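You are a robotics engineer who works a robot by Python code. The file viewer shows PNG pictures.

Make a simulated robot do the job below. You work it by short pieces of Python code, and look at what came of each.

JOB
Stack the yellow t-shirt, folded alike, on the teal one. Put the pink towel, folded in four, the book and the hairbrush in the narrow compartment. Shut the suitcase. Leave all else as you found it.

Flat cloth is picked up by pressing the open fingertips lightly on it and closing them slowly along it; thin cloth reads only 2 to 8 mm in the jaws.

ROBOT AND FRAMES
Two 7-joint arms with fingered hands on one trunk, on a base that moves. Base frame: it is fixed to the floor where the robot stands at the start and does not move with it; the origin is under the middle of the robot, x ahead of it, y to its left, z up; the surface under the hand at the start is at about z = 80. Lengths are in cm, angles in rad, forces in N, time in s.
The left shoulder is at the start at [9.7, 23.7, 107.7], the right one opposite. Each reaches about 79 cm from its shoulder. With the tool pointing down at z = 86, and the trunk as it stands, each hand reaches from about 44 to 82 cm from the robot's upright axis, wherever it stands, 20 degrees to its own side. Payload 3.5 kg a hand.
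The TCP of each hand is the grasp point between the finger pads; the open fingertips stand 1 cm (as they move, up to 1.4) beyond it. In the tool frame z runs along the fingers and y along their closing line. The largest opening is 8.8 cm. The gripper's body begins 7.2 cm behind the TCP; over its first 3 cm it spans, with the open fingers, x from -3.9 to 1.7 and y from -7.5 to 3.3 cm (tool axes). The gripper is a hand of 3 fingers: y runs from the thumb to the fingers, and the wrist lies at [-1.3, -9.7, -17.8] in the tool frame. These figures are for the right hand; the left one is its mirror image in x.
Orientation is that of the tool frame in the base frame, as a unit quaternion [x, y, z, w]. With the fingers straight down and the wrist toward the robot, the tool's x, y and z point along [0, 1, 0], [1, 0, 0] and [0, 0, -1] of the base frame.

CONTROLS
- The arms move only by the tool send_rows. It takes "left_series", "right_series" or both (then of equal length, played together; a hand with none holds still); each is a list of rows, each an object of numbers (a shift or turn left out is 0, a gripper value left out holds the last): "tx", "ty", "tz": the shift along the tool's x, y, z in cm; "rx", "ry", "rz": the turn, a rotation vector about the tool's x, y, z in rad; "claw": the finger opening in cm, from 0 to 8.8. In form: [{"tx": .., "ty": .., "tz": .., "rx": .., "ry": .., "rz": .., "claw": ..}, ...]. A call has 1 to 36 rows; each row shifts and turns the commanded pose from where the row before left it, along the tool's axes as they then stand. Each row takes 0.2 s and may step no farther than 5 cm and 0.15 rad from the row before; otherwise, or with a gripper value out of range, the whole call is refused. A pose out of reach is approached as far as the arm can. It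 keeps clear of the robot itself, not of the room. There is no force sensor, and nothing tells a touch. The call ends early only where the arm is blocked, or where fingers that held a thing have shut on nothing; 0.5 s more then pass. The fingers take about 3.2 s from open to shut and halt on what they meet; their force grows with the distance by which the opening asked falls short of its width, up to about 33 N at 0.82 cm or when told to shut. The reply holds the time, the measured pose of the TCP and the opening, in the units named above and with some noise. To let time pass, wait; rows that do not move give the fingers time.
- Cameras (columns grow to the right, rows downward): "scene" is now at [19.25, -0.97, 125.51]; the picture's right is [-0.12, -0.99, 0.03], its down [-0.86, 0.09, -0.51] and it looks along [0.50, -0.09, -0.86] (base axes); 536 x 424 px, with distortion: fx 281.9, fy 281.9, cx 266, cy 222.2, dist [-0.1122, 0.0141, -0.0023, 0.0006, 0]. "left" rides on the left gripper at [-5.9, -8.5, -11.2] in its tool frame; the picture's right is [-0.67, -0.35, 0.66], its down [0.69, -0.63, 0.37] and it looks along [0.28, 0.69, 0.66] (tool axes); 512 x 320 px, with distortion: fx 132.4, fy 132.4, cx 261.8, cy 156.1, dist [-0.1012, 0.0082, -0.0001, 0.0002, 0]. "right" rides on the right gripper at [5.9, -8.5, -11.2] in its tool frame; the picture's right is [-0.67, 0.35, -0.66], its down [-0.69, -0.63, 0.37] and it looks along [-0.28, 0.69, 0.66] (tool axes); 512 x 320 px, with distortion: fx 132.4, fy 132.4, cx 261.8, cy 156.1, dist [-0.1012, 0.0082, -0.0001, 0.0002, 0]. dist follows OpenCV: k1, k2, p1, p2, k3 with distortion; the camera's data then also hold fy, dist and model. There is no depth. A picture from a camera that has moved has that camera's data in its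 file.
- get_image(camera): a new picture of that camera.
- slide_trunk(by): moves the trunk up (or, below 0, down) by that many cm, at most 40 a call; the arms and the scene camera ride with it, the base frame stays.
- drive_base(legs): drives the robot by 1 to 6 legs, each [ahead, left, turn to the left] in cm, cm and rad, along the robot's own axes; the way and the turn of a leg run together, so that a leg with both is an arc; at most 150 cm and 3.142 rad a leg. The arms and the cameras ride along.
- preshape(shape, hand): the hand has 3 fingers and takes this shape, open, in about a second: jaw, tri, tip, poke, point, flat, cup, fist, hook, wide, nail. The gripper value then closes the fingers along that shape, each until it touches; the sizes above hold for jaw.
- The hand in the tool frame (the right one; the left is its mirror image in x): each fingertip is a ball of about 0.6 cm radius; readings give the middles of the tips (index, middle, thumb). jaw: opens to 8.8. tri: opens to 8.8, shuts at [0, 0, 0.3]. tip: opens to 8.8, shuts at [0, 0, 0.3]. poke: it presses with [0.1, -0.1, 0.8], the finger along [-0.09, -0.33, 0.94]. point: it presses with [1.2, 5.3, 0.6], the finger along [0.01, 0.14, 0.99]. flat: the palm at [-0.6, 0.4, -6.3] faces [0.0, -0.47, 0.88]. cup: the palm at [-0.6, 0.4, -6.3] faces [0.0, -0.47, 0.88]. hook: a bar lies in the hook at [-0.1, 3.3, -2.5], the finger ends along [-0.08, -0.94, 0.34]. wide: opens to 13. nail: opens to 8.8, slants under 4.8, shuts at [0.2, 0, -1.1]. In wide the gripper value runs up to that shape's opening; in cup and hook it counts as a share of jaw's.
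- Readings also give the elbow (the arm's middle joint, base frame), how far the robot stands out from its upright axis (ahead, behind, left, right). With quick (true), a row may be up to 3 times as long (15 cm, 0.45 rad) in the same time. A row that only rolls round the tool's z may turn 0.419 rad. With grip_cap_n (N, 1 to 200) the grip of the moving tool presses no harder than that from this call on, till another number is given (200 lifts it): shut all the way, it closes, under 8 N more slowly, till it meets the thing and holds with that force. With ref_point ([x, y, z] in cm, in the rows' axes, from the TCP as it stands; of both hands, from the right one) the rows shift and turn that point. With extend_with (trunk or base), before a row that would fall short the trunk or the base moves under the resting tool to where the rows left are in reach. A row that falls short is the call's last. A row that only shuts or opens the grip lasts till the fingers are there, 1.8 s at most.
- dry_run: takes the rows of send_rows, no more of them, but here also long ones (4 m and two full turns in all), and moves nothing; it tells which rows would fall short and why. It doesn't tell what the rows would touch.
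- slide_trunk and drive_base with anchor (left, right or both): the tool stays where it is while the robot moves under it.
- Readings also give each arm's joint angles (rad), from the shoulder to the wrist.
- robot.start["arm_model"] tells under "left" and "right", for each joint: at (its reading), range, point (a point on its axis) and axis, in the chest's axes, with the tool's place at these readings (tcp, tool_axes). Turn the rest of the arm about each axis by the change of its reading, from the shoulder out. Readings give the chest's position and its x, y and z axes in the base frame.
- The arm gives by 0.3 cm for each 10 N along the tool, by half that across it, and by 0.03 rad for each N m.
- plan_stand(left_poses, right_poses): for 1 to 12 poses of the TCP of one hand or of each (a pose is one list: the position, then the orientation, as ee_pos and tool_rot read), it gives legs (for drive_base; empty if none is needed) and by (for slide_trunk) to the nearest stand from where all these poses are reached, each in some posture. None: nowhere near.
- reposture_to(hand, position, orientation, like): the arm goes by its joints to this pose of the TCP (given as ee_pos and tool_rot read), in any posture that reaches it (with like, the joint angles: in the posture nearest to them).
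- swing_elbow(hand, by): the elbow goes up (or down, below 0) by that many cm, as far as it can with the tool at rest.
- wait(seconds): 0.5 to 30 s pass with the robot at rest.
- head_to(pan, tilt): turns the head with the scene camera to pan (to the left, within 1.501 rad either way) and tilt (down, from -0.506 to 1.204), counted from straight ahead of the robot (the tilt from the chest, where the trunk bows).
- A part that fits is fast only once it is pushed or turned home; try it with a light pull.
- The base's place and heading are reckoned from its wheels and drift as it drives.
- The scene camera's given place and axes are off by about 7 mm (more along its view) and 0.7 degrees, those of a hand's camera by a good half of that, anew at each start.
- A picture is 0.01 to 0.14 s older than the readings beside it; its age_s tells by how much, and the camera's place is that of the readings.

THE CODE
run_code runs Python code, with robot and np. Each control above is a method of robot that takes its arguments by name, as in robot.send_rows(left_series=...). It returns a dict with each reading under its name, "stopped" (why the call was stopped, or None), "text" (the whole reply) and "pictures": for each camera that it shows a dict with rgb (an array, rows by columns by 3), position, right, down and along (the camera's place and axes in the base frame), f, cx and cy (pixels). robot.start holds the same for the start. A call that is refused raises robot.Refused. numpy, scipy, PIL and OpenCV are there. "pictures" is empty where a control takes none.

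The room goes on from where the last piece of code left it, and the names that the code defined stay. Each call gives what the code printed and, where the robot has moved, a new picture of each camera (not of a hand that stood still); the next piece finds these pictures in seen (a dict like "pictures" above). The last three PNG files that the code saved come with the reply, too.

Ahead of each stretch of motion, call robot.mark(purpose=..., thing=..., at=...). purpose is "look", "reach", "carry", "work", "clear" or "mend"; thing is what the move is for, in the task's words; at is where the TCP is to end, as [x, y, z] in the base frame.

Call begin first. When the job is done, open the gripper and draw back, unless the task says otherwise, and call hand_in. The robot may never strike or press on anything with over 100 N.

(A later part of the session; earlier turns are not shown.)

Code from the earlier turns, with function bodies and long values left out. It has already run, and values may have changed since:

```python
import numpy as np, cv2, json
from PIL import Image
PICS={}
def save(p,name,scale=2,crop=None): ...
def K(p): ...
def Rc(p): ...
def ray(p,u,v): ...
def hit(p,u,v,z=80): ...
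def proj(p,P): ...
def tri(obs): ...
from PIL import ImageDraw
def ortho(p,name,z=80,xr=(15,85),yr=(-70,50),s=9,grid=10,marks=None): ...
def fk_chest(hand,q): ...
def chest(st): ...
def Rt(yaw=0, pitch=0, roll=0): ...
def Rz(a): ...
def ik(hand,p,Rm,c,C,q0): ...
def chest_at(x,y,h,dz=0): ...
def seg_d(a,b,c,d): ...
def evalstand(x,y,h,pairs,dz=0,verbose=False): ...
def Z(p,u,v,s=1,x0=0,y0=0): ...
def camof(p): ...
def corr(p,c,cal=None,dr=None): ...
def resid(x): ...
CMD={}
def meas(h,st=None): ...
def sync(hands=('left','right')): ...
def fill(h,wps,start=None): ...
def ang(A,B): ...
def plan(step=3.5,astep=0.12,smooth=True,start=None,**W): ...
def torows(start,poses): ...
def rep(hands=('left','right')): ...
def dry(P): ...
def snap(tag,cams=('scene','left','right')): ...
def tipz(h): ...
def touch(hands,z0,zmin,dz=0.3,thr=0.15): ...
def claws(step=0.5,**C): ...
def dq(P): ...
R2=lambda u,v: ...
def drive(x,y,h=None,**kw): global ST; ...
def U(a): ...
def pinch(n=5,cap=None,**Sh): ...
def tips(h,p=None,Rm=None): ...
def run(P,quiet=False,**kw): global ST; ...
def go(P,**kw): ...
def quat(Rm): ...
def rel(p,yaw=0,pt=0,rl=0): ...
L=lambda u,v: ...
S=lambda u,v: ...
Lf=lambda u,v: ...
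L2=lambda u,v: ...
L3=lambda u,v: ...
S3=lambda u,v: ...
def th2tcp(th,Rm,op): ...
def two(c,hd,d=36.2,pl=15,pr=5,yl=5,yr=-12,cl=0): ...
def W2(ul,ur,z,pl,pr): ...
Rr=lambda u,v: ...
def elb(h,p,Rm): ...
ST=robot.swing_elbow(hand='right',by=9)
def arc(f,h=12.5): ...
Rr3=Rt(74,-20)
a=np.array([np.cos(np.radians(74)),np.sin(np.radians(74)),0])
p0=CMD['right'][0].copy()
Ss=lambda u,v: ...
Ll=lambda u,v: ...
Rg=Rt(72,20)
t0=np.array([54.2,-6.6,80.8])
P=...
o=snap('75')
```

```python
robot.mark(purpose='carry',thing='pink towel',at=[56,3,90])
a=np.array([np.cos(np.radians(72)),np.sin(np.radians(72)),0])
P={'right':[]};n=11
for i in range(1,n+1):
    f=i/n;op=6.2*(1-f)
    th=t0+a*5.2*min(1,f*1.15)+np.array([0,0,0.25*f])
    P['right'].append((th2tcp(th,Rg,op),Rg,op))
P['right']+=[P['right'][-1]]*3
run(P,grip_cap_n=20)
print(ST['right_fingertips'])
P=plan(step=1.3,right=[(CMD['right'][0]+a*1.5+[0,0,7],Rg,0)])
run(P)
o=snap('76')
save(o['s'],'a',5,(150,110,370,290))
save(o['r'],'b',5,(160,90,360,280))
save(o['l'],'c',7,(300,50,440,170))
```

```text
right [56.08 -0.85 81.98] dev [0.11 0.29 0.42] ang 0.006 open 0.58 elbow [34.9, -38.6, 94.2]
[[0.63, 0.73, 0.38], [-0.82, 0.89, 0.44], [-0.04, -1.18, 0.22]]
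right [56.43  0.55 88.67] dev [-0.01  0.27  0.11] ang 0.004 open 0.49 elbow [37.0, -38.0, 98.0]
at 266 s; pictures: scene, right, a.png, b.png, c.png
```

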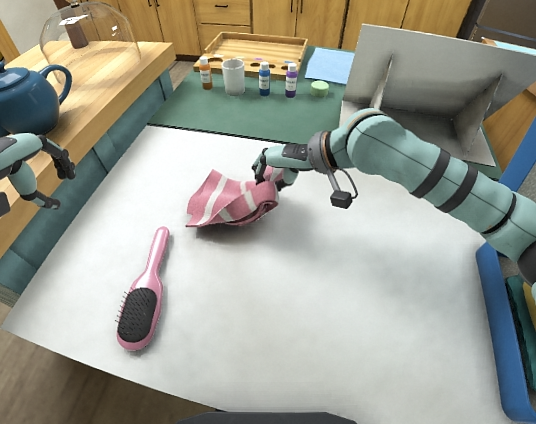

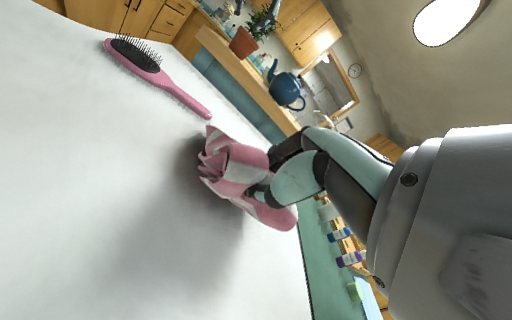

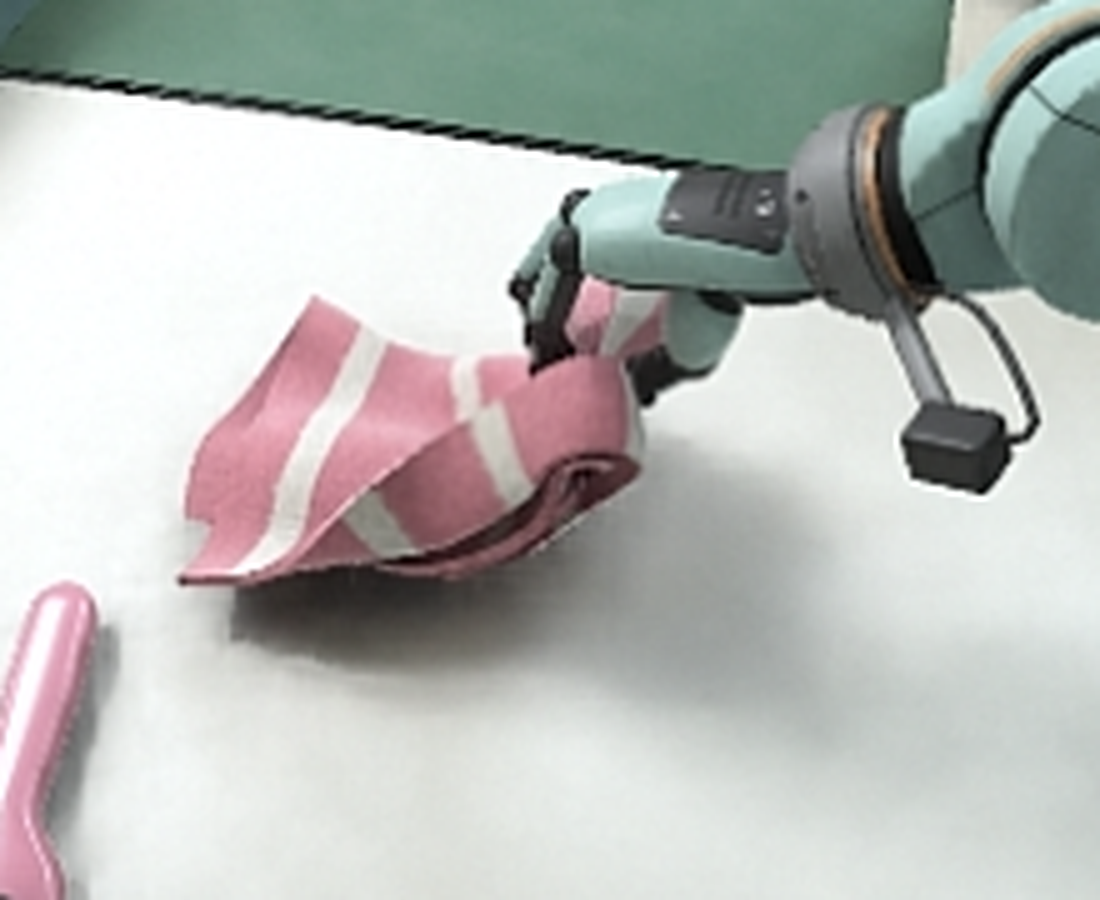

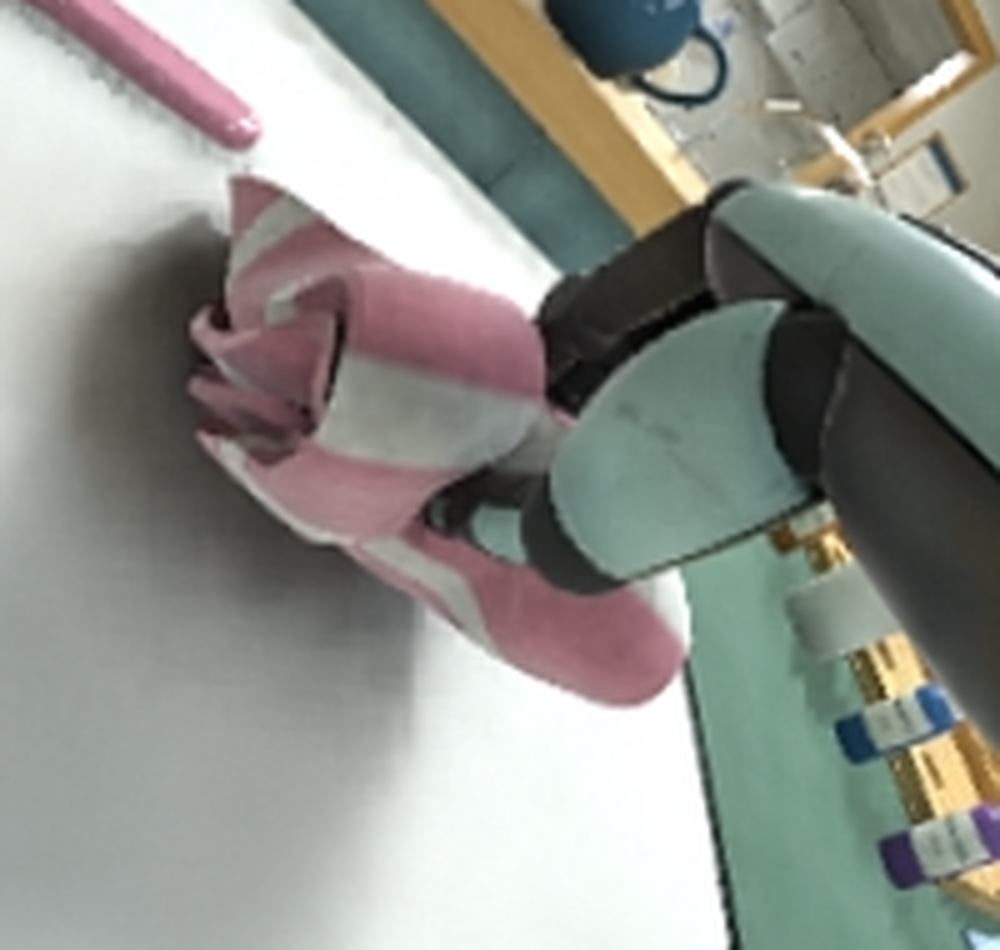

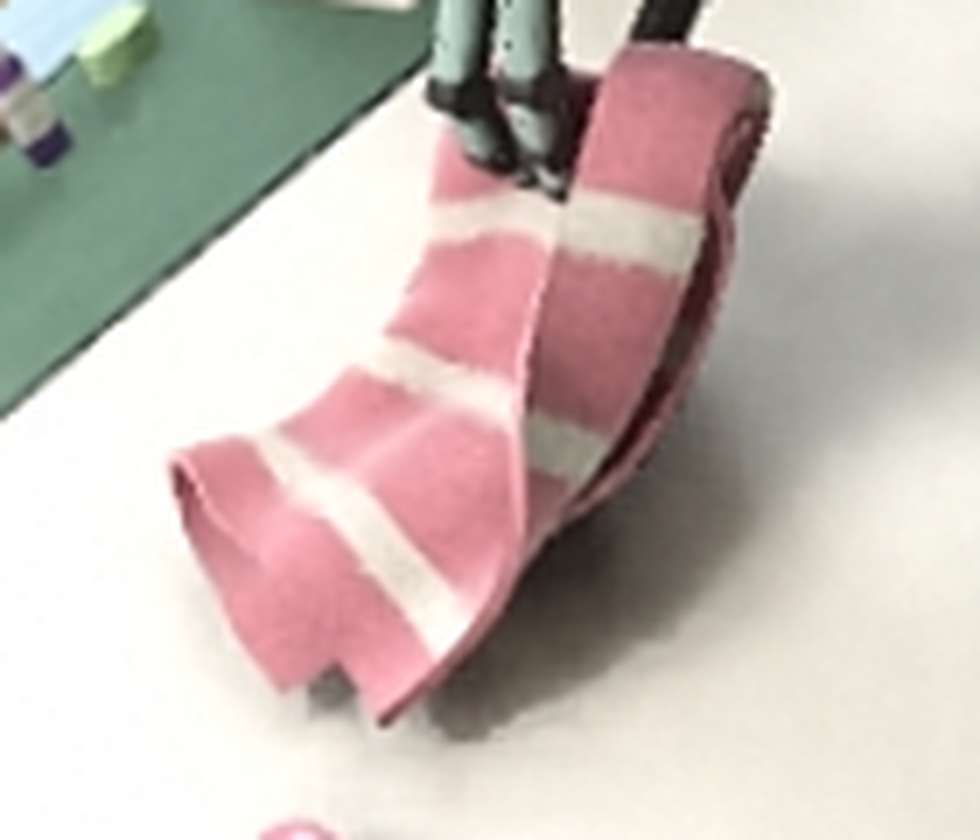

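```python
def crop(p,c,s):
    a=p['rgb'][c[1]:c[3],c[0]:c[2]];im=Image.fromarray(np.ascontiguousarray(a).astype(np.uint8));return im.resize((int(im.width*s),int(im.height*s)),Image.LANCZOS)
def sheet(name,items,W=1400):
    ims=[crop(PICS[k],c,s) for k,c,s in items];x=y=h=0;pos=[]
    for im in ims:
        if x+im.width>W: x=0;y+=h;h=0
        pos.append((x,y));x+=im.width+4;h=max(h,im.height+4)
    out=Image.new('RGB',(W,y+h))
    for im,p_,it in zip(ims,pos,items): out.paste(im,p_);ImageDraw.Draw(out).text((p_[0]+3,p_[1]+3),it[0],fill=(255,0,0))
    out.save(name+'.png')
sheet('a',[('r55',(190,30,290,130),6),('r62',(90,140,230,240),5),('l62',(280,150,420,270),5),('l63',(270,230,410,320),5)])
sheet('b',[('r64',(140,130,270,240),5),('l64',(230,150,370,260),5),('l66',(260,130,360,210),7),('r67',(200,170,300,250),7)])
print(sorted([k for k in PICS if k[0]=='s'],key=lambda k:(len(k),k)))
```

```text
['s0', 's1', 's2', 's3', 's4', 's5', 's7', 's8', 's9', 's10', 's12', 's13', 's16', 's17', 's18', 's19', 's20', 's23', 's24', 's25', 's26', 's27', 's29', 's30', 's33', 's34', 's35', 's36', 's37', 's38', 's39', 's40', 's41', 's42', 's43', 's44', 's45', 's46', 's47', 's48', 's51', 's52', 's53', 's54', 's55', 's56', 's57', 's58', 's59', 's60', 's61', 's62', 's63', 's64', 's65', 's66', 's67', 's68', 's69', 's70', 's71', 's72', 's73', 's74', 's75', 's76']
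at 266 s; pictures: a.png, b.png
```

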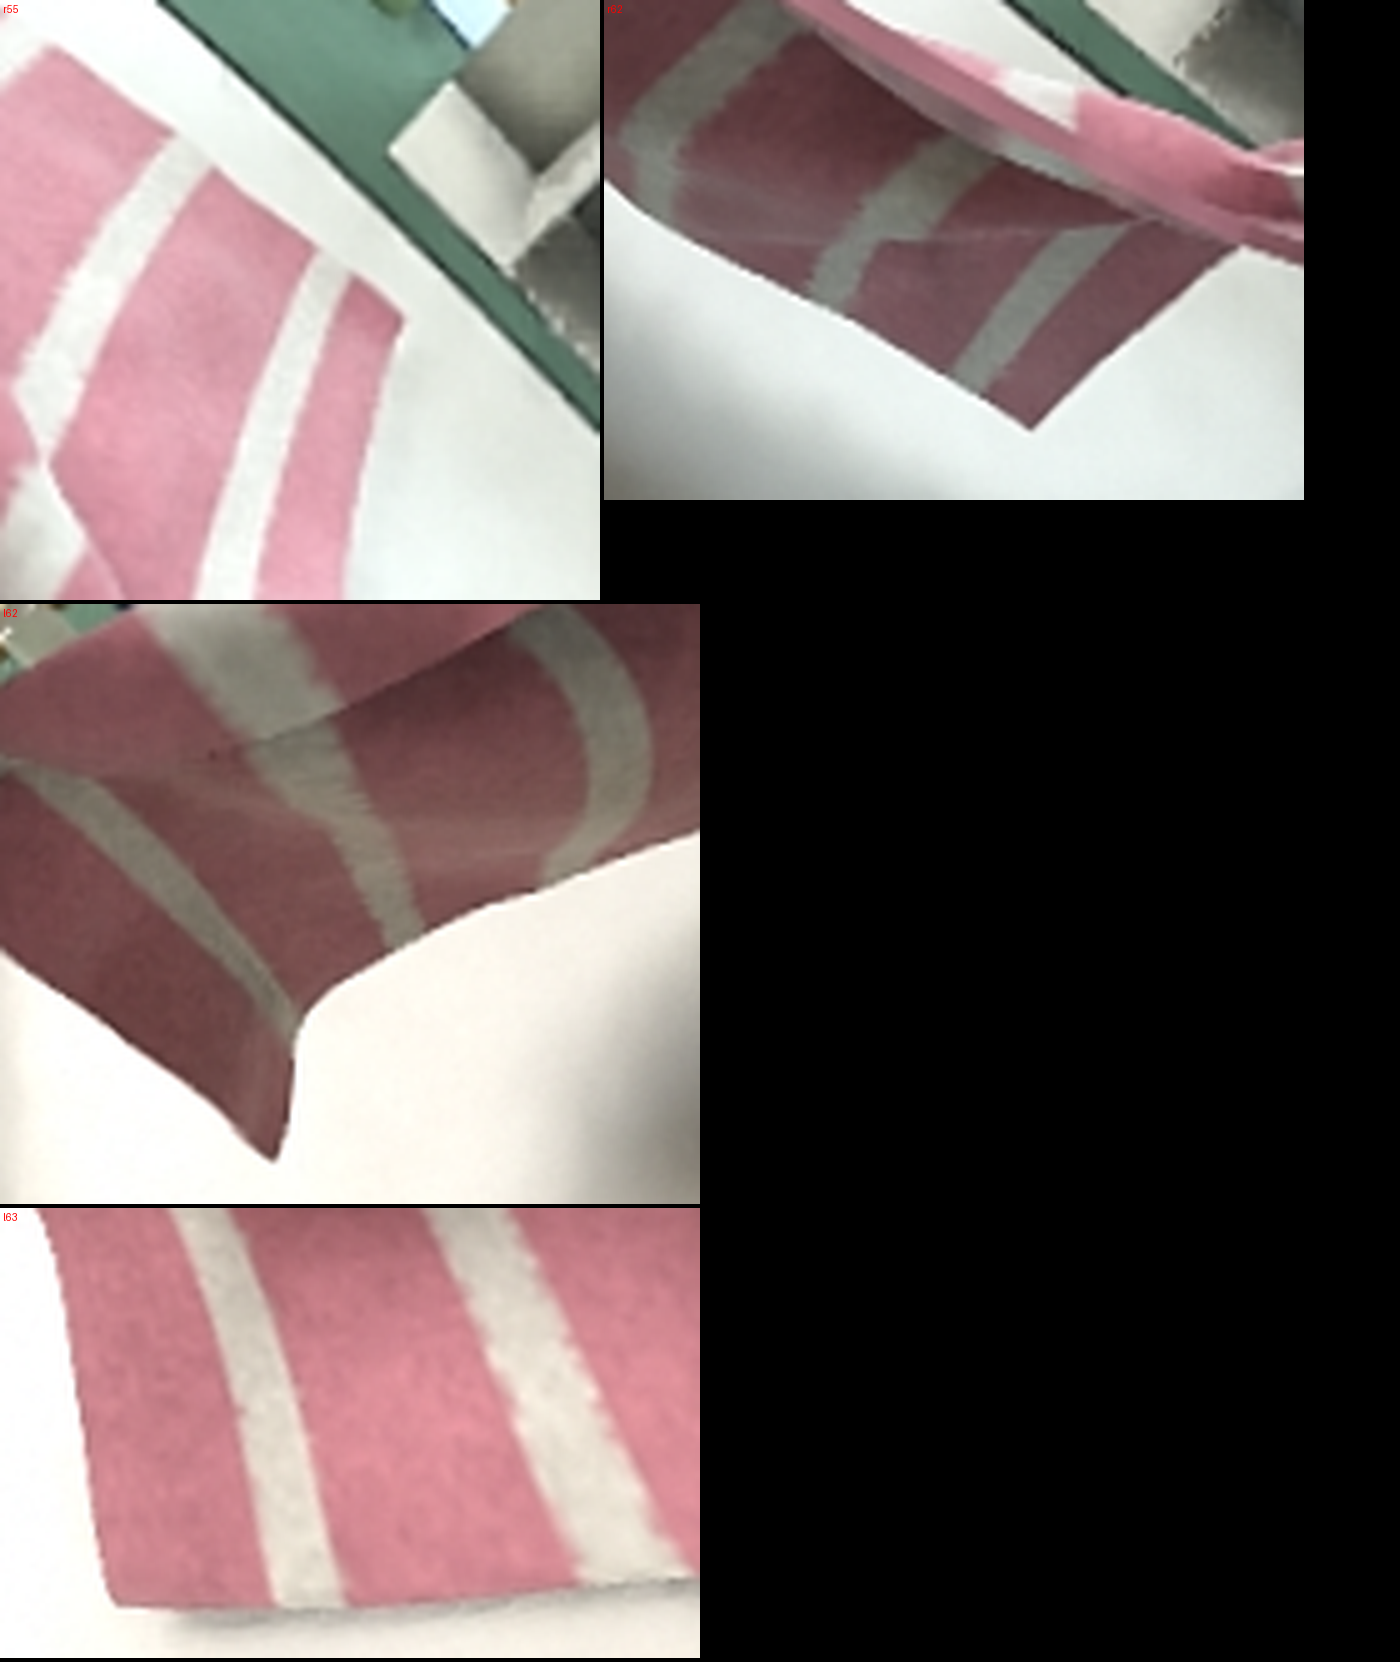

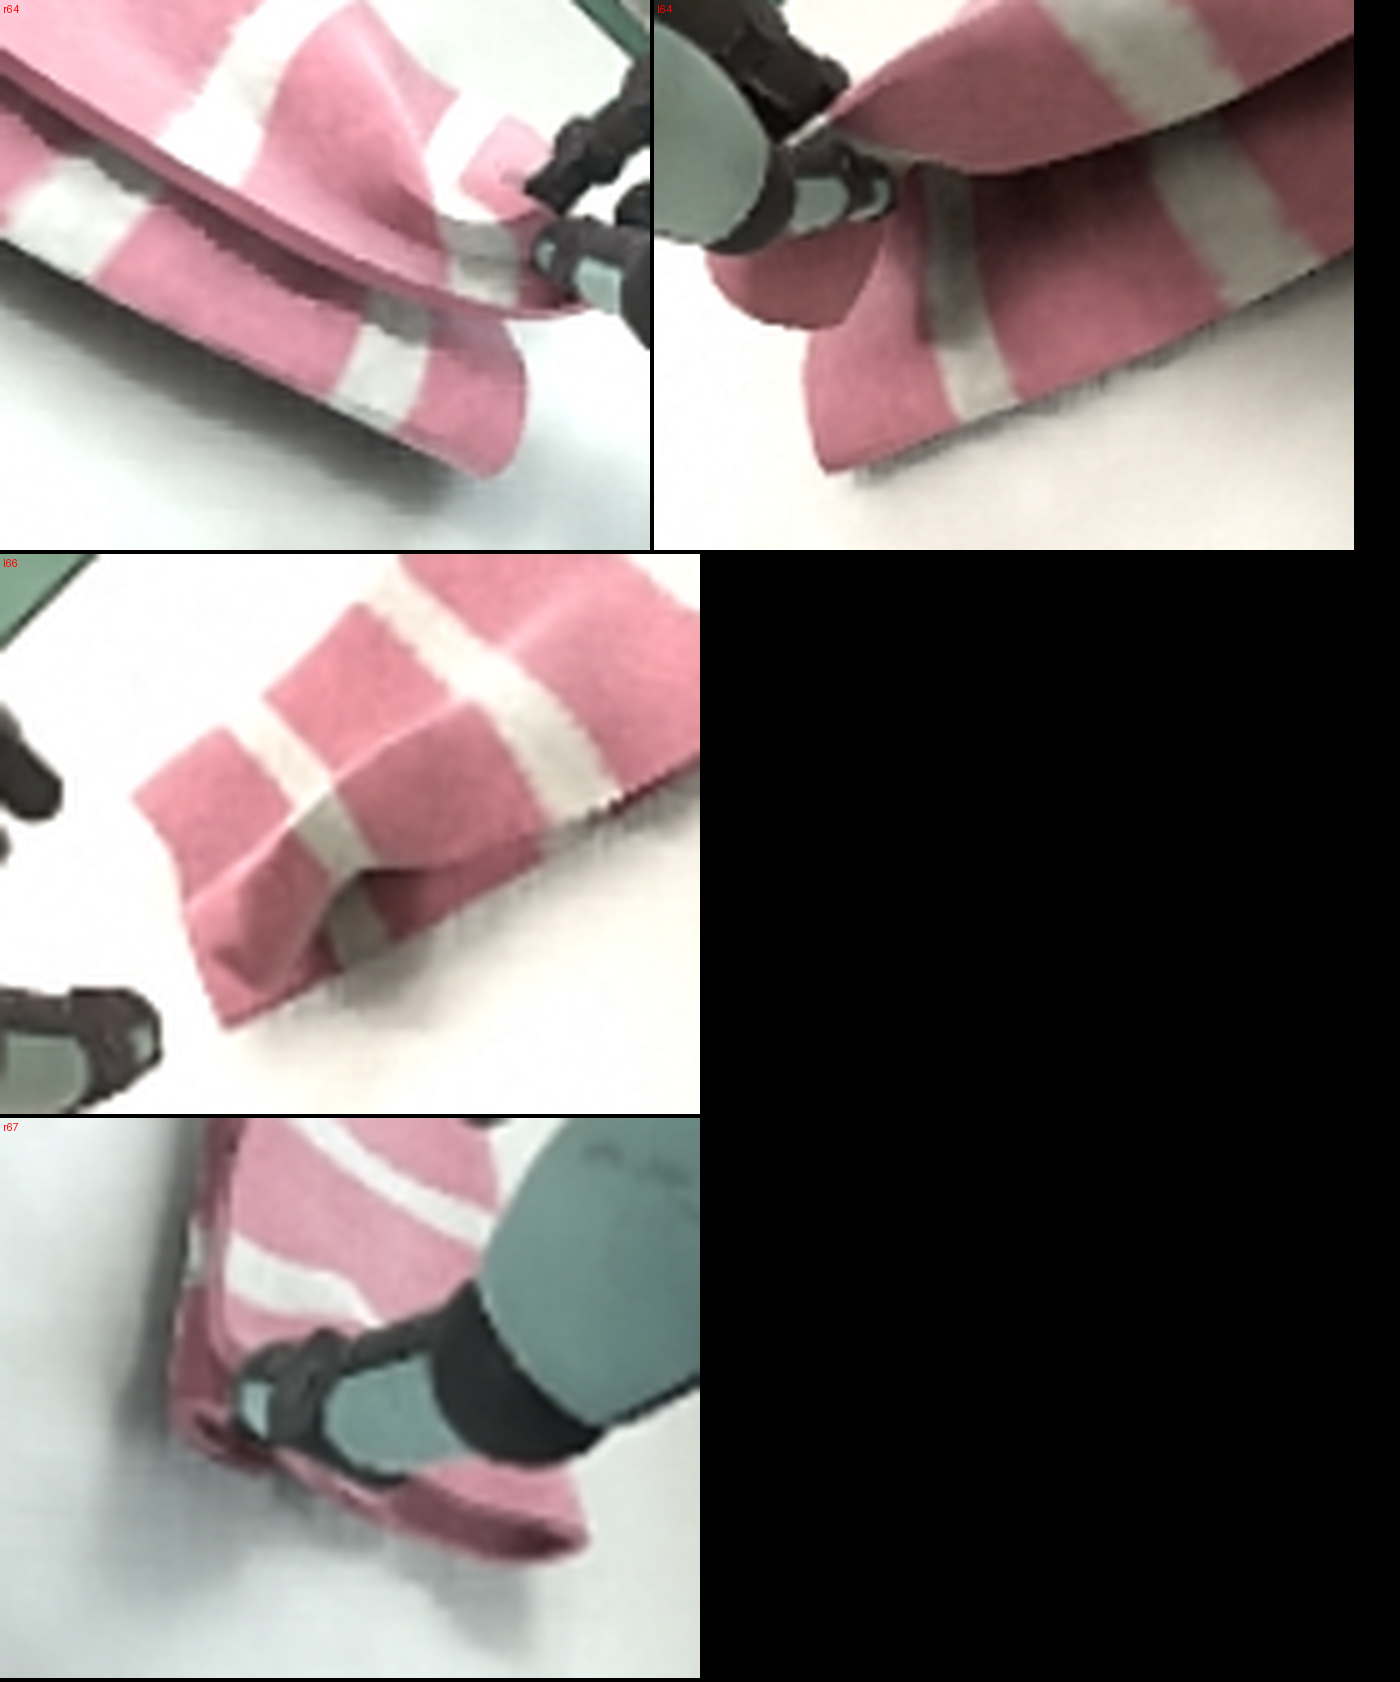

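```python
robot.mark(purpose='mend',thing='pink towel',at=[55.5,-3,82.3])
p0=np.array([55.6,-2.6,82.2])
P=plan(step=[1.3,0.3,1.2,2.5,2.5],smooth=False,right=[(p0,Rg,0),(p0-1.2*a+[0,0,0.4],Rg,4.5),(p0-4*a+[0,0,2.2],Rg,5),(p0-1*a+[0,0,9],Rt(72,8),4.5),(np.array([57.5,11,93]),Rt(72,-8),4)])
go(P)
o=snap('77')
save(o['s'],'a',5,(150,110,370,290))
save(o['r'],'b',4,(100,100,340,320))
save(o['l'],'c',7,(300,50,440,170))
```

```text
right [57.54 11.32 93.08] dev [0.04 0.32 0.08] ang 0.008 open 4.01 elbow [41.8, -20.6, 108.7]
at 272 s; pictures: scene, right, a.png, b.png, c.png
```

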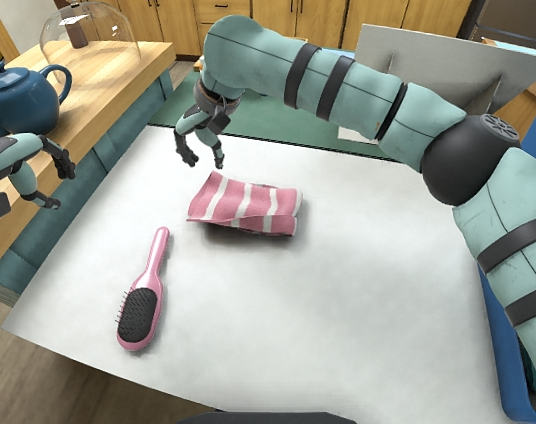

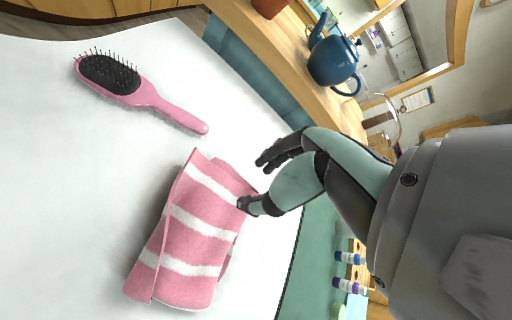

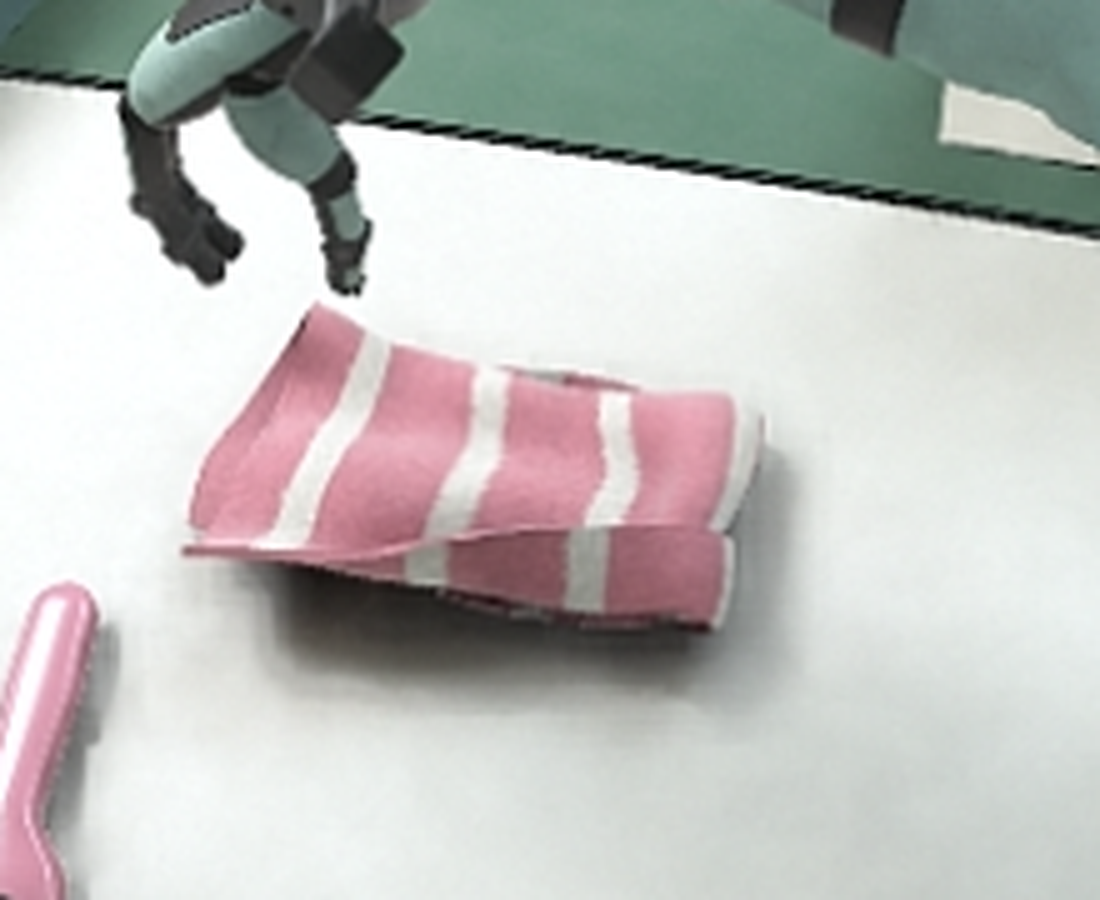

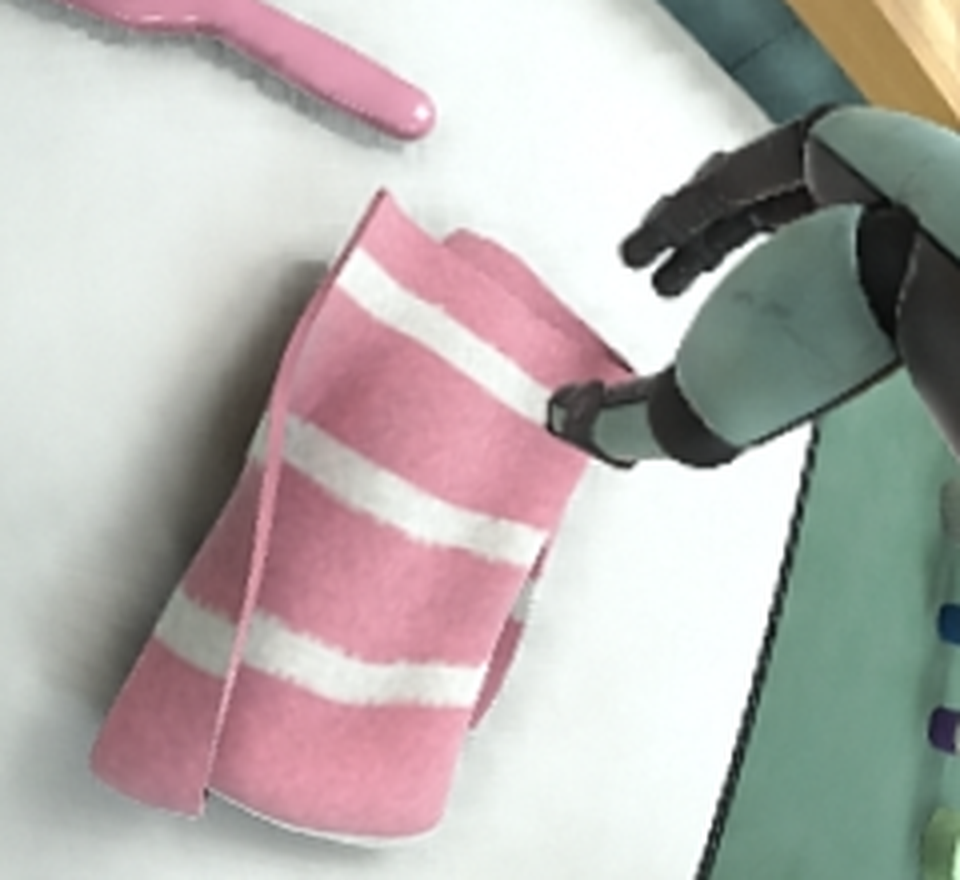

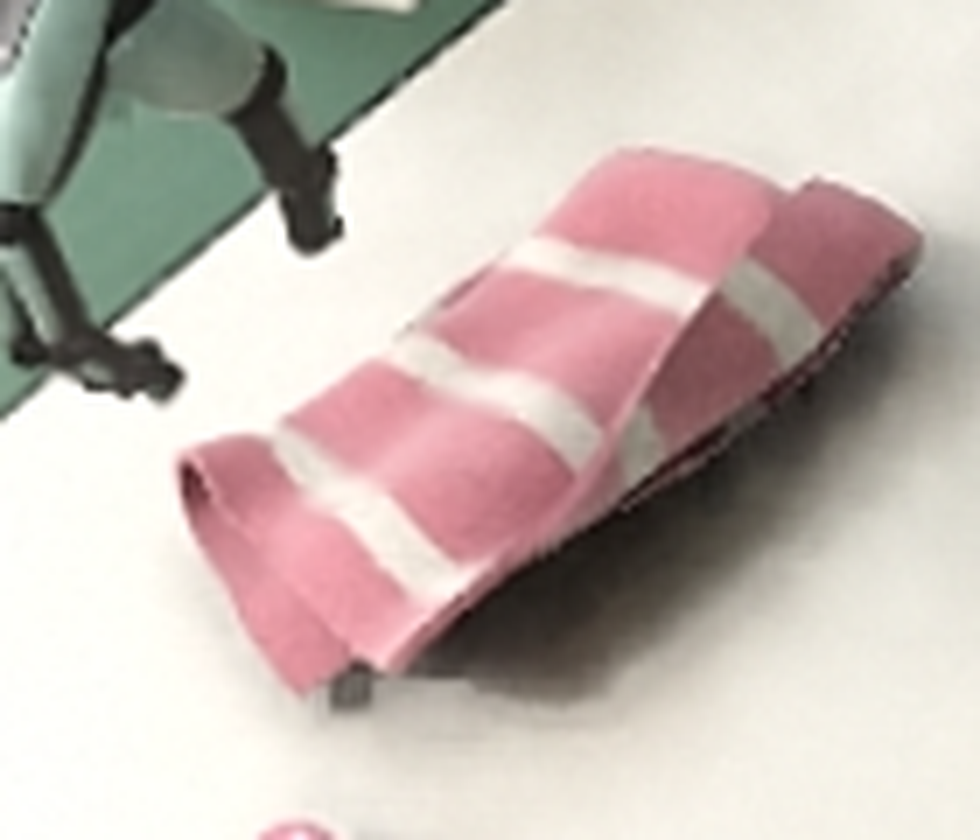

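```python
Ss=lambda u,v:Z(o['s'],u,v,5,150,110);Ll=lambda u,v:Z(o['l'],u,v,7,300,50);Rr=lambda u,v:Z(o['r'],u,v,4,100,100)
print('A',tri([Ss(183,552),Ll(385,672),Rr(383,187)]))
print('B',tri([Ss(190,528),Ll(300,693),Rr(460,230)]))
print('far',tri([Ss(318,302),Ll(182,460)]))
print('inner edge mid',tri([Ss(232,420),Ll(232,590),Rr(560,300)]))
print('fold near',tri([Ss(718,630),Ll(922,245),Rr(92,765)]))
print('fold far',tri([Ss(745,397),Ll(625,150),Rr(435,832)]))
print(hit(*Ss(280,640),80),hit(*Ll(345,700),80))
ortho(o['s'],'a',82,(42,72),(-15,25),22,5)
```

```text
A (array([50.63241922, 15.11354866, 84.86723298]), [0.6, 0.4, 0.5])
B (array([54.55209001, 16.39512885, 81.31908509]), [0.9, 0.4, 0.7])
far (array([64.27251032, 12.33904554, 84.43108519]), [0.9, 0.7])
inner edge mid (array([59.85972859, 15.17211769, 82.03521693]), [2.6, 1.8, 2.4])
fold near (array([49.72473629, -4.85737264, 82.66443872]), [1.0, 0.5, 1.9])
fold far (array([60.74732605, -6.02627525, 83.26185258]), [0.8, 1.7, 2.0])
[50.13120883 12.32279199 80.        ] [54.03677634 15.32204269 80.        ]
at 272 s; pictures: a.png
```

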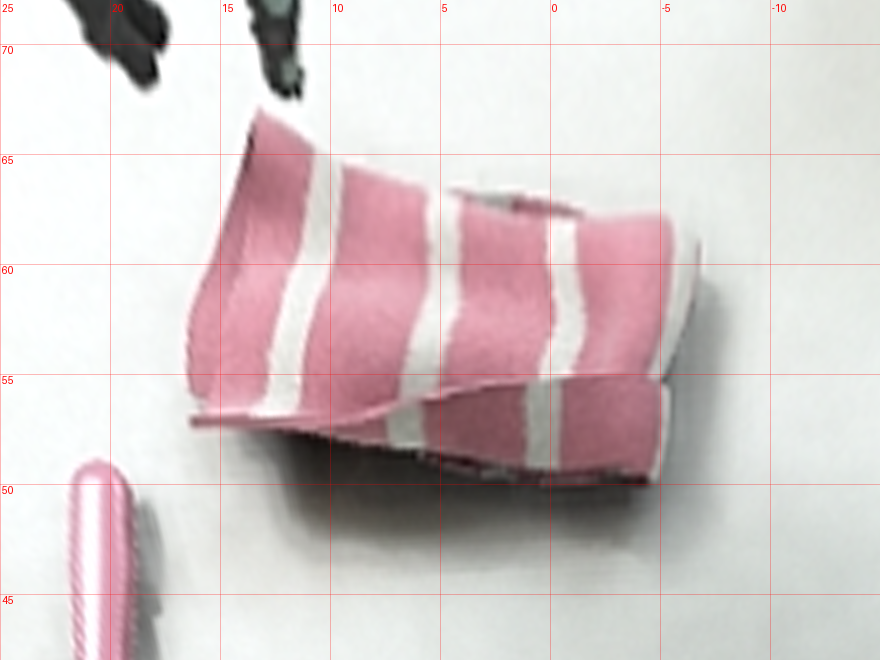

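```python
robot.mark(purpose='mend',thing='pink towel',at=[61.3,13,83])
Ru=Rt(72,-20)
def fi2tcp(fi,Rm,op): return np.array(fi)-Rm@np.array([0,(op/2+0.6),0.3])
f0=np.array([62.2,16.6,82.1])
P=plan(step=[2.5,1.2],right=[(fi2tcp(f0+[0,0,4],Ru,4.5),Ru,4.5),(fi2tcp(f0,Ru,4.5),Ru,4.5)])
go(P)
o=snap('78')
print(np.round(tips('right',*meas('right')),2))
save(o['s'],'a',7,(150,130,300,260))
save(o['l'],'c',9,(300,70,400,160))
save(o['r'],'b',5,(180,100,360,260))
```

```text
NOT RUN: right hand would fall short: row 3, 4, 7 (row 3: the arm is stretched; short by 1.8 cm and 0.07 rad; the last pose is in reach with the trunk moved by -10.0 cm; with extend_with the robot looks for a place from which the rows are in reach)
[[57.9  13.86 92.27]
 [59.2  13.42 92.33]
 [56.72  8.68 93.19]]
at 272 s; pictures: scene, a.png, c.png, b.png
```

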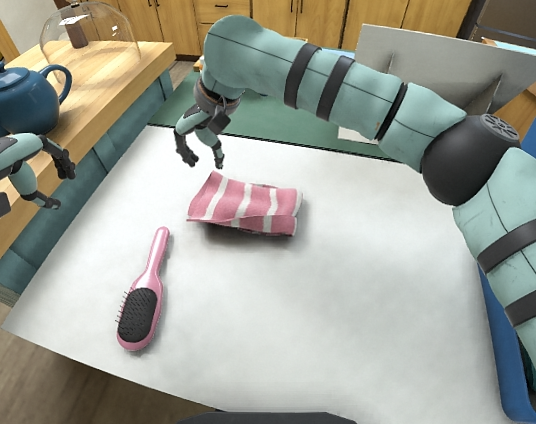

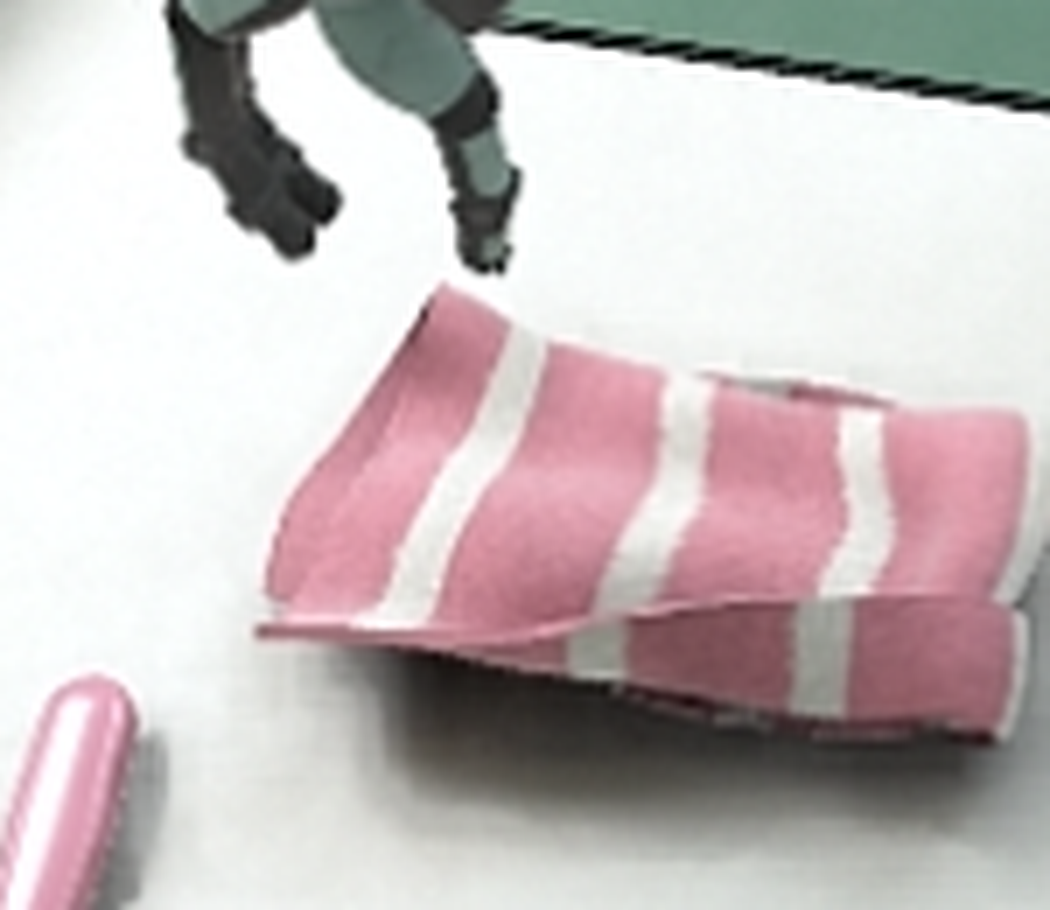

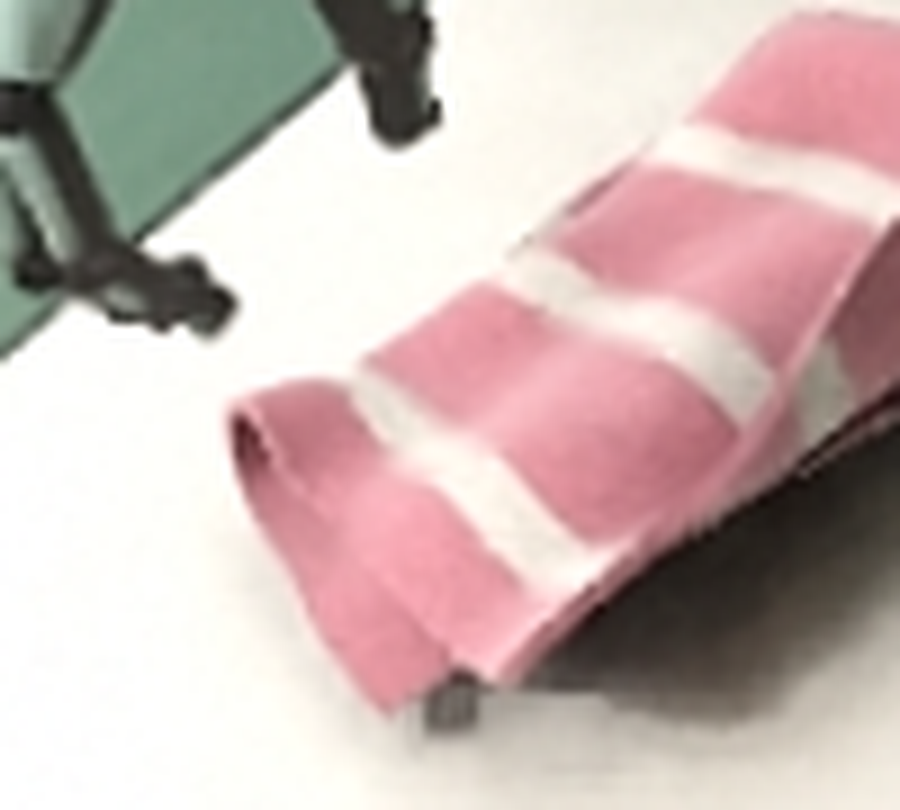

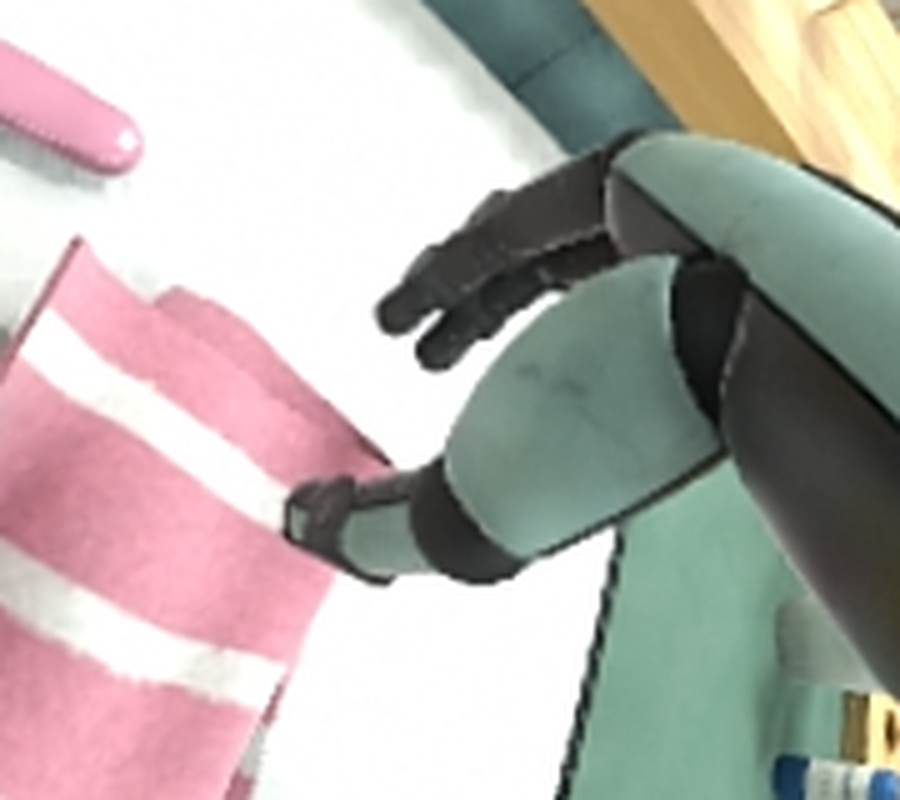

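```python
Ru=Rt(70,-16,-12)
f0=np.array([62.2,16.4,82.1])
P=plan(step=[2.5,1.2],right=[(fi2tcp(f0+[0,0,4],Ru,4.5),Ru,4.5),(fi2tcp(f0,Ru,4.5),Ru,4.5)])
if go(P):
    o=snap('78')
    print(np.round(tips('right',*meas('right')),2))
    save(o['s'],'a',7,(150,130,300,260))
    save(o['l'],'c',9,(300,70,400,160))
    save(o['r'],'b',5,(180,100,360,260))
```

```text
right [61.06 14.27 83.18] dev [-0.02  0.29  0.03] ang 0.010 open 4.43 elbow [38.8, -11.6, 105.3]
[[61.73 16.83 81.86]
 [62.97 16.33 82.31]
 [59.95 11.69 83.63]]
at 274 s; pictures: scene, right, a.png, c.png, b.png
```

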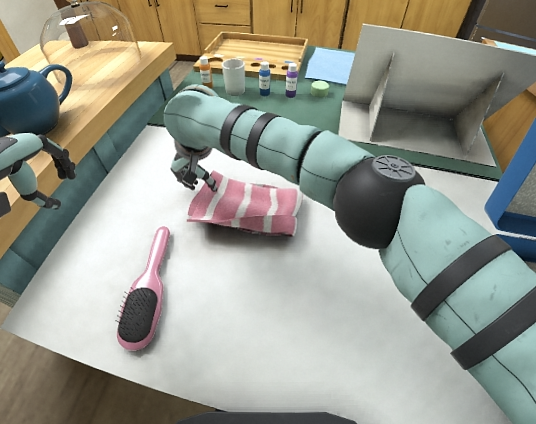

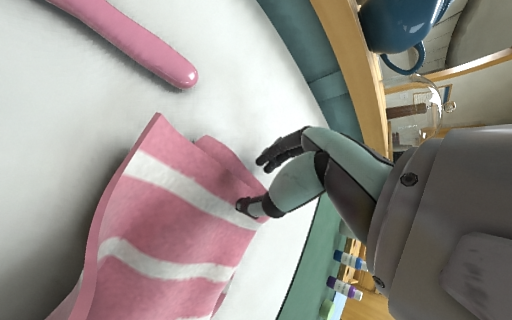

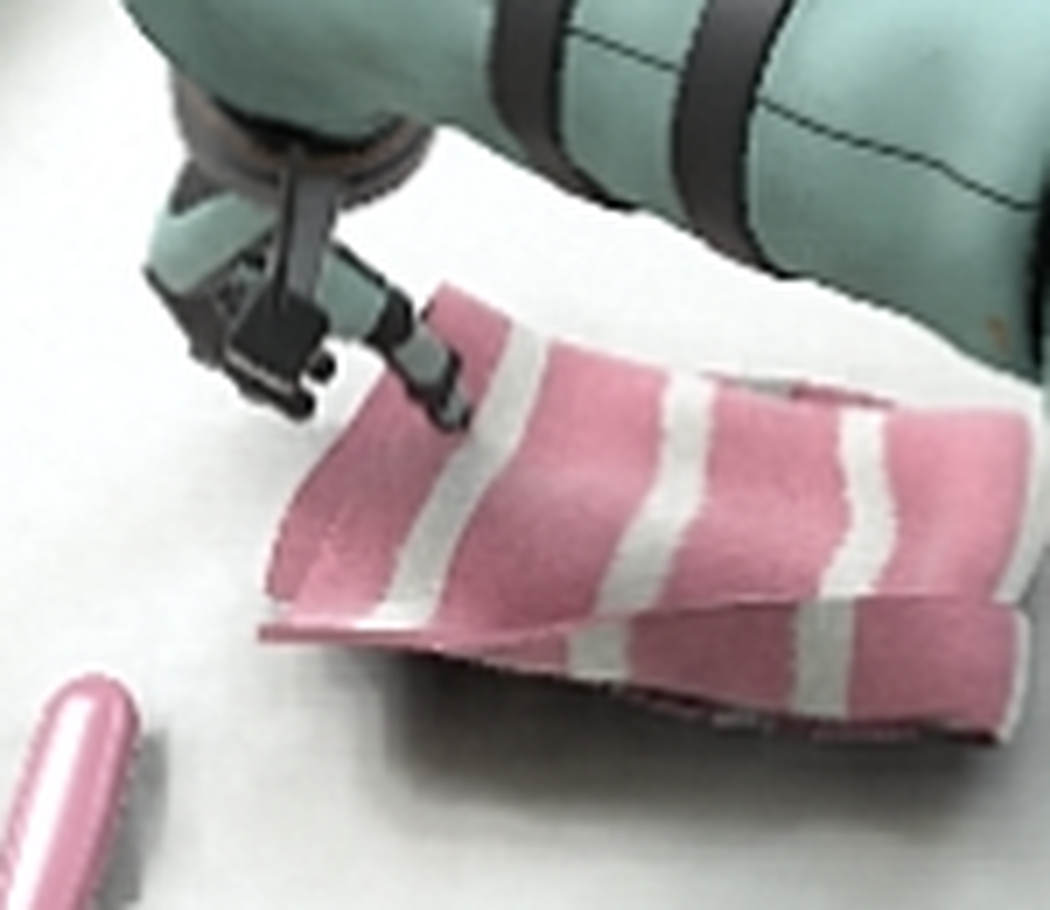

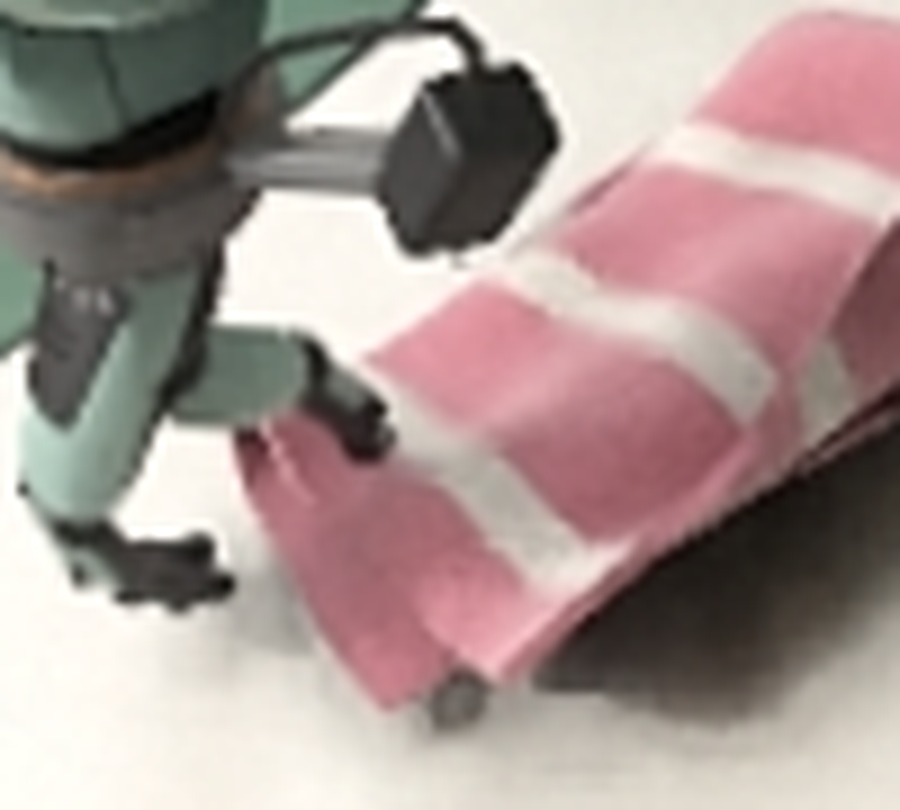

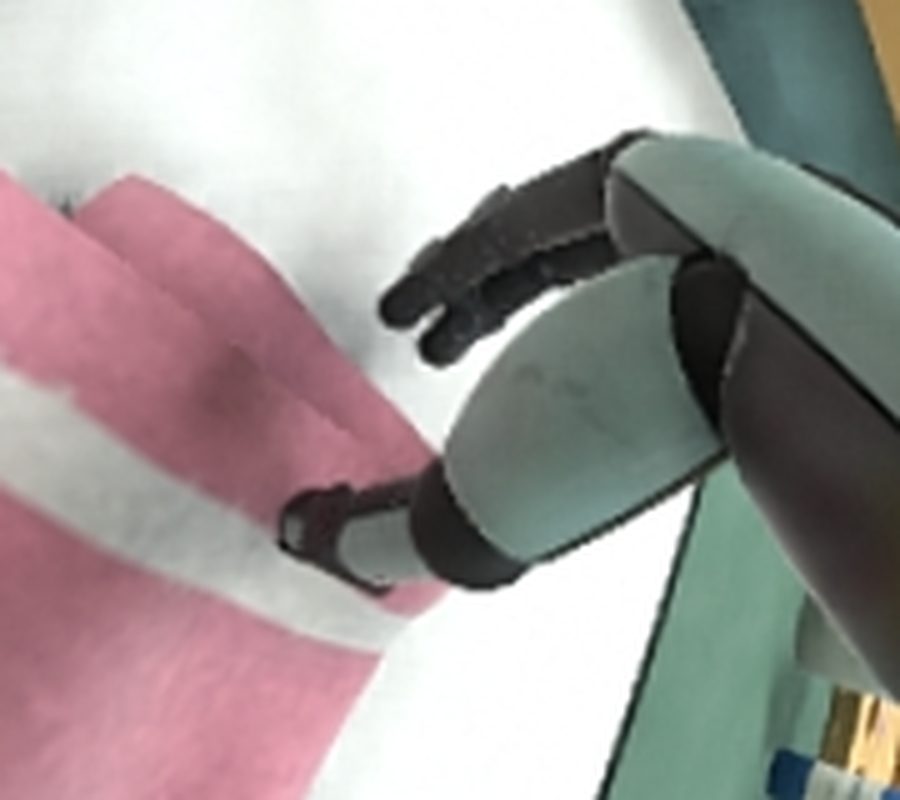

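```python
a=np.array([np.cos(np.radians(70)),np.sin(np.radians(70)),0])
f1=np.array([62.2,16.2,81.25])
P={'right':[(fi2tcp(f1,Ru,4.5),Ru,4.5)]};n=9
for i in range(1,n+1):
    f=i/n;op=4.5*(1-f)
    P['right'].append((fi2tcp(f1-a*3.6*min(1,f*1.2)+[0,0,0.3*f],Ru,op),Ru,op))
P['right']+=[P['right'][-1]]*3
run(P,grip_cap_n=20)
print(ST['right_fingertips'])
P=plan(step=1.3,right=[(CMD['right'][0]-a*1.5+[0,0,6],Rt(72,-12,-6),0)])
run(P)
o=snap('79')
save(o['s'],'a',5,(150,110,370,290))
save(o['l'],'c',7,(300,50,440,170))
save(o['r'],'b',3,(60,40,360,320))
```

```text
right [60.59 12.64 82.21] dev [-0.12  0.25  0.22] ang 0.010 open 0.67 elbow [40.0, -14.3, 105.0]
[[0.21, 0.82, 0.29], [-0.88, 0.89, 0.15], [-0.38, -0.57, 0.05]]
right [60.13 11.19 88.08] dev [-0.07  0.21  0.09] ang 0.002 open 0.61 elbow [41.3, -18.2, 107.1]
at 279 s; pictures: scene, right, a.png, c.png, b.png
```

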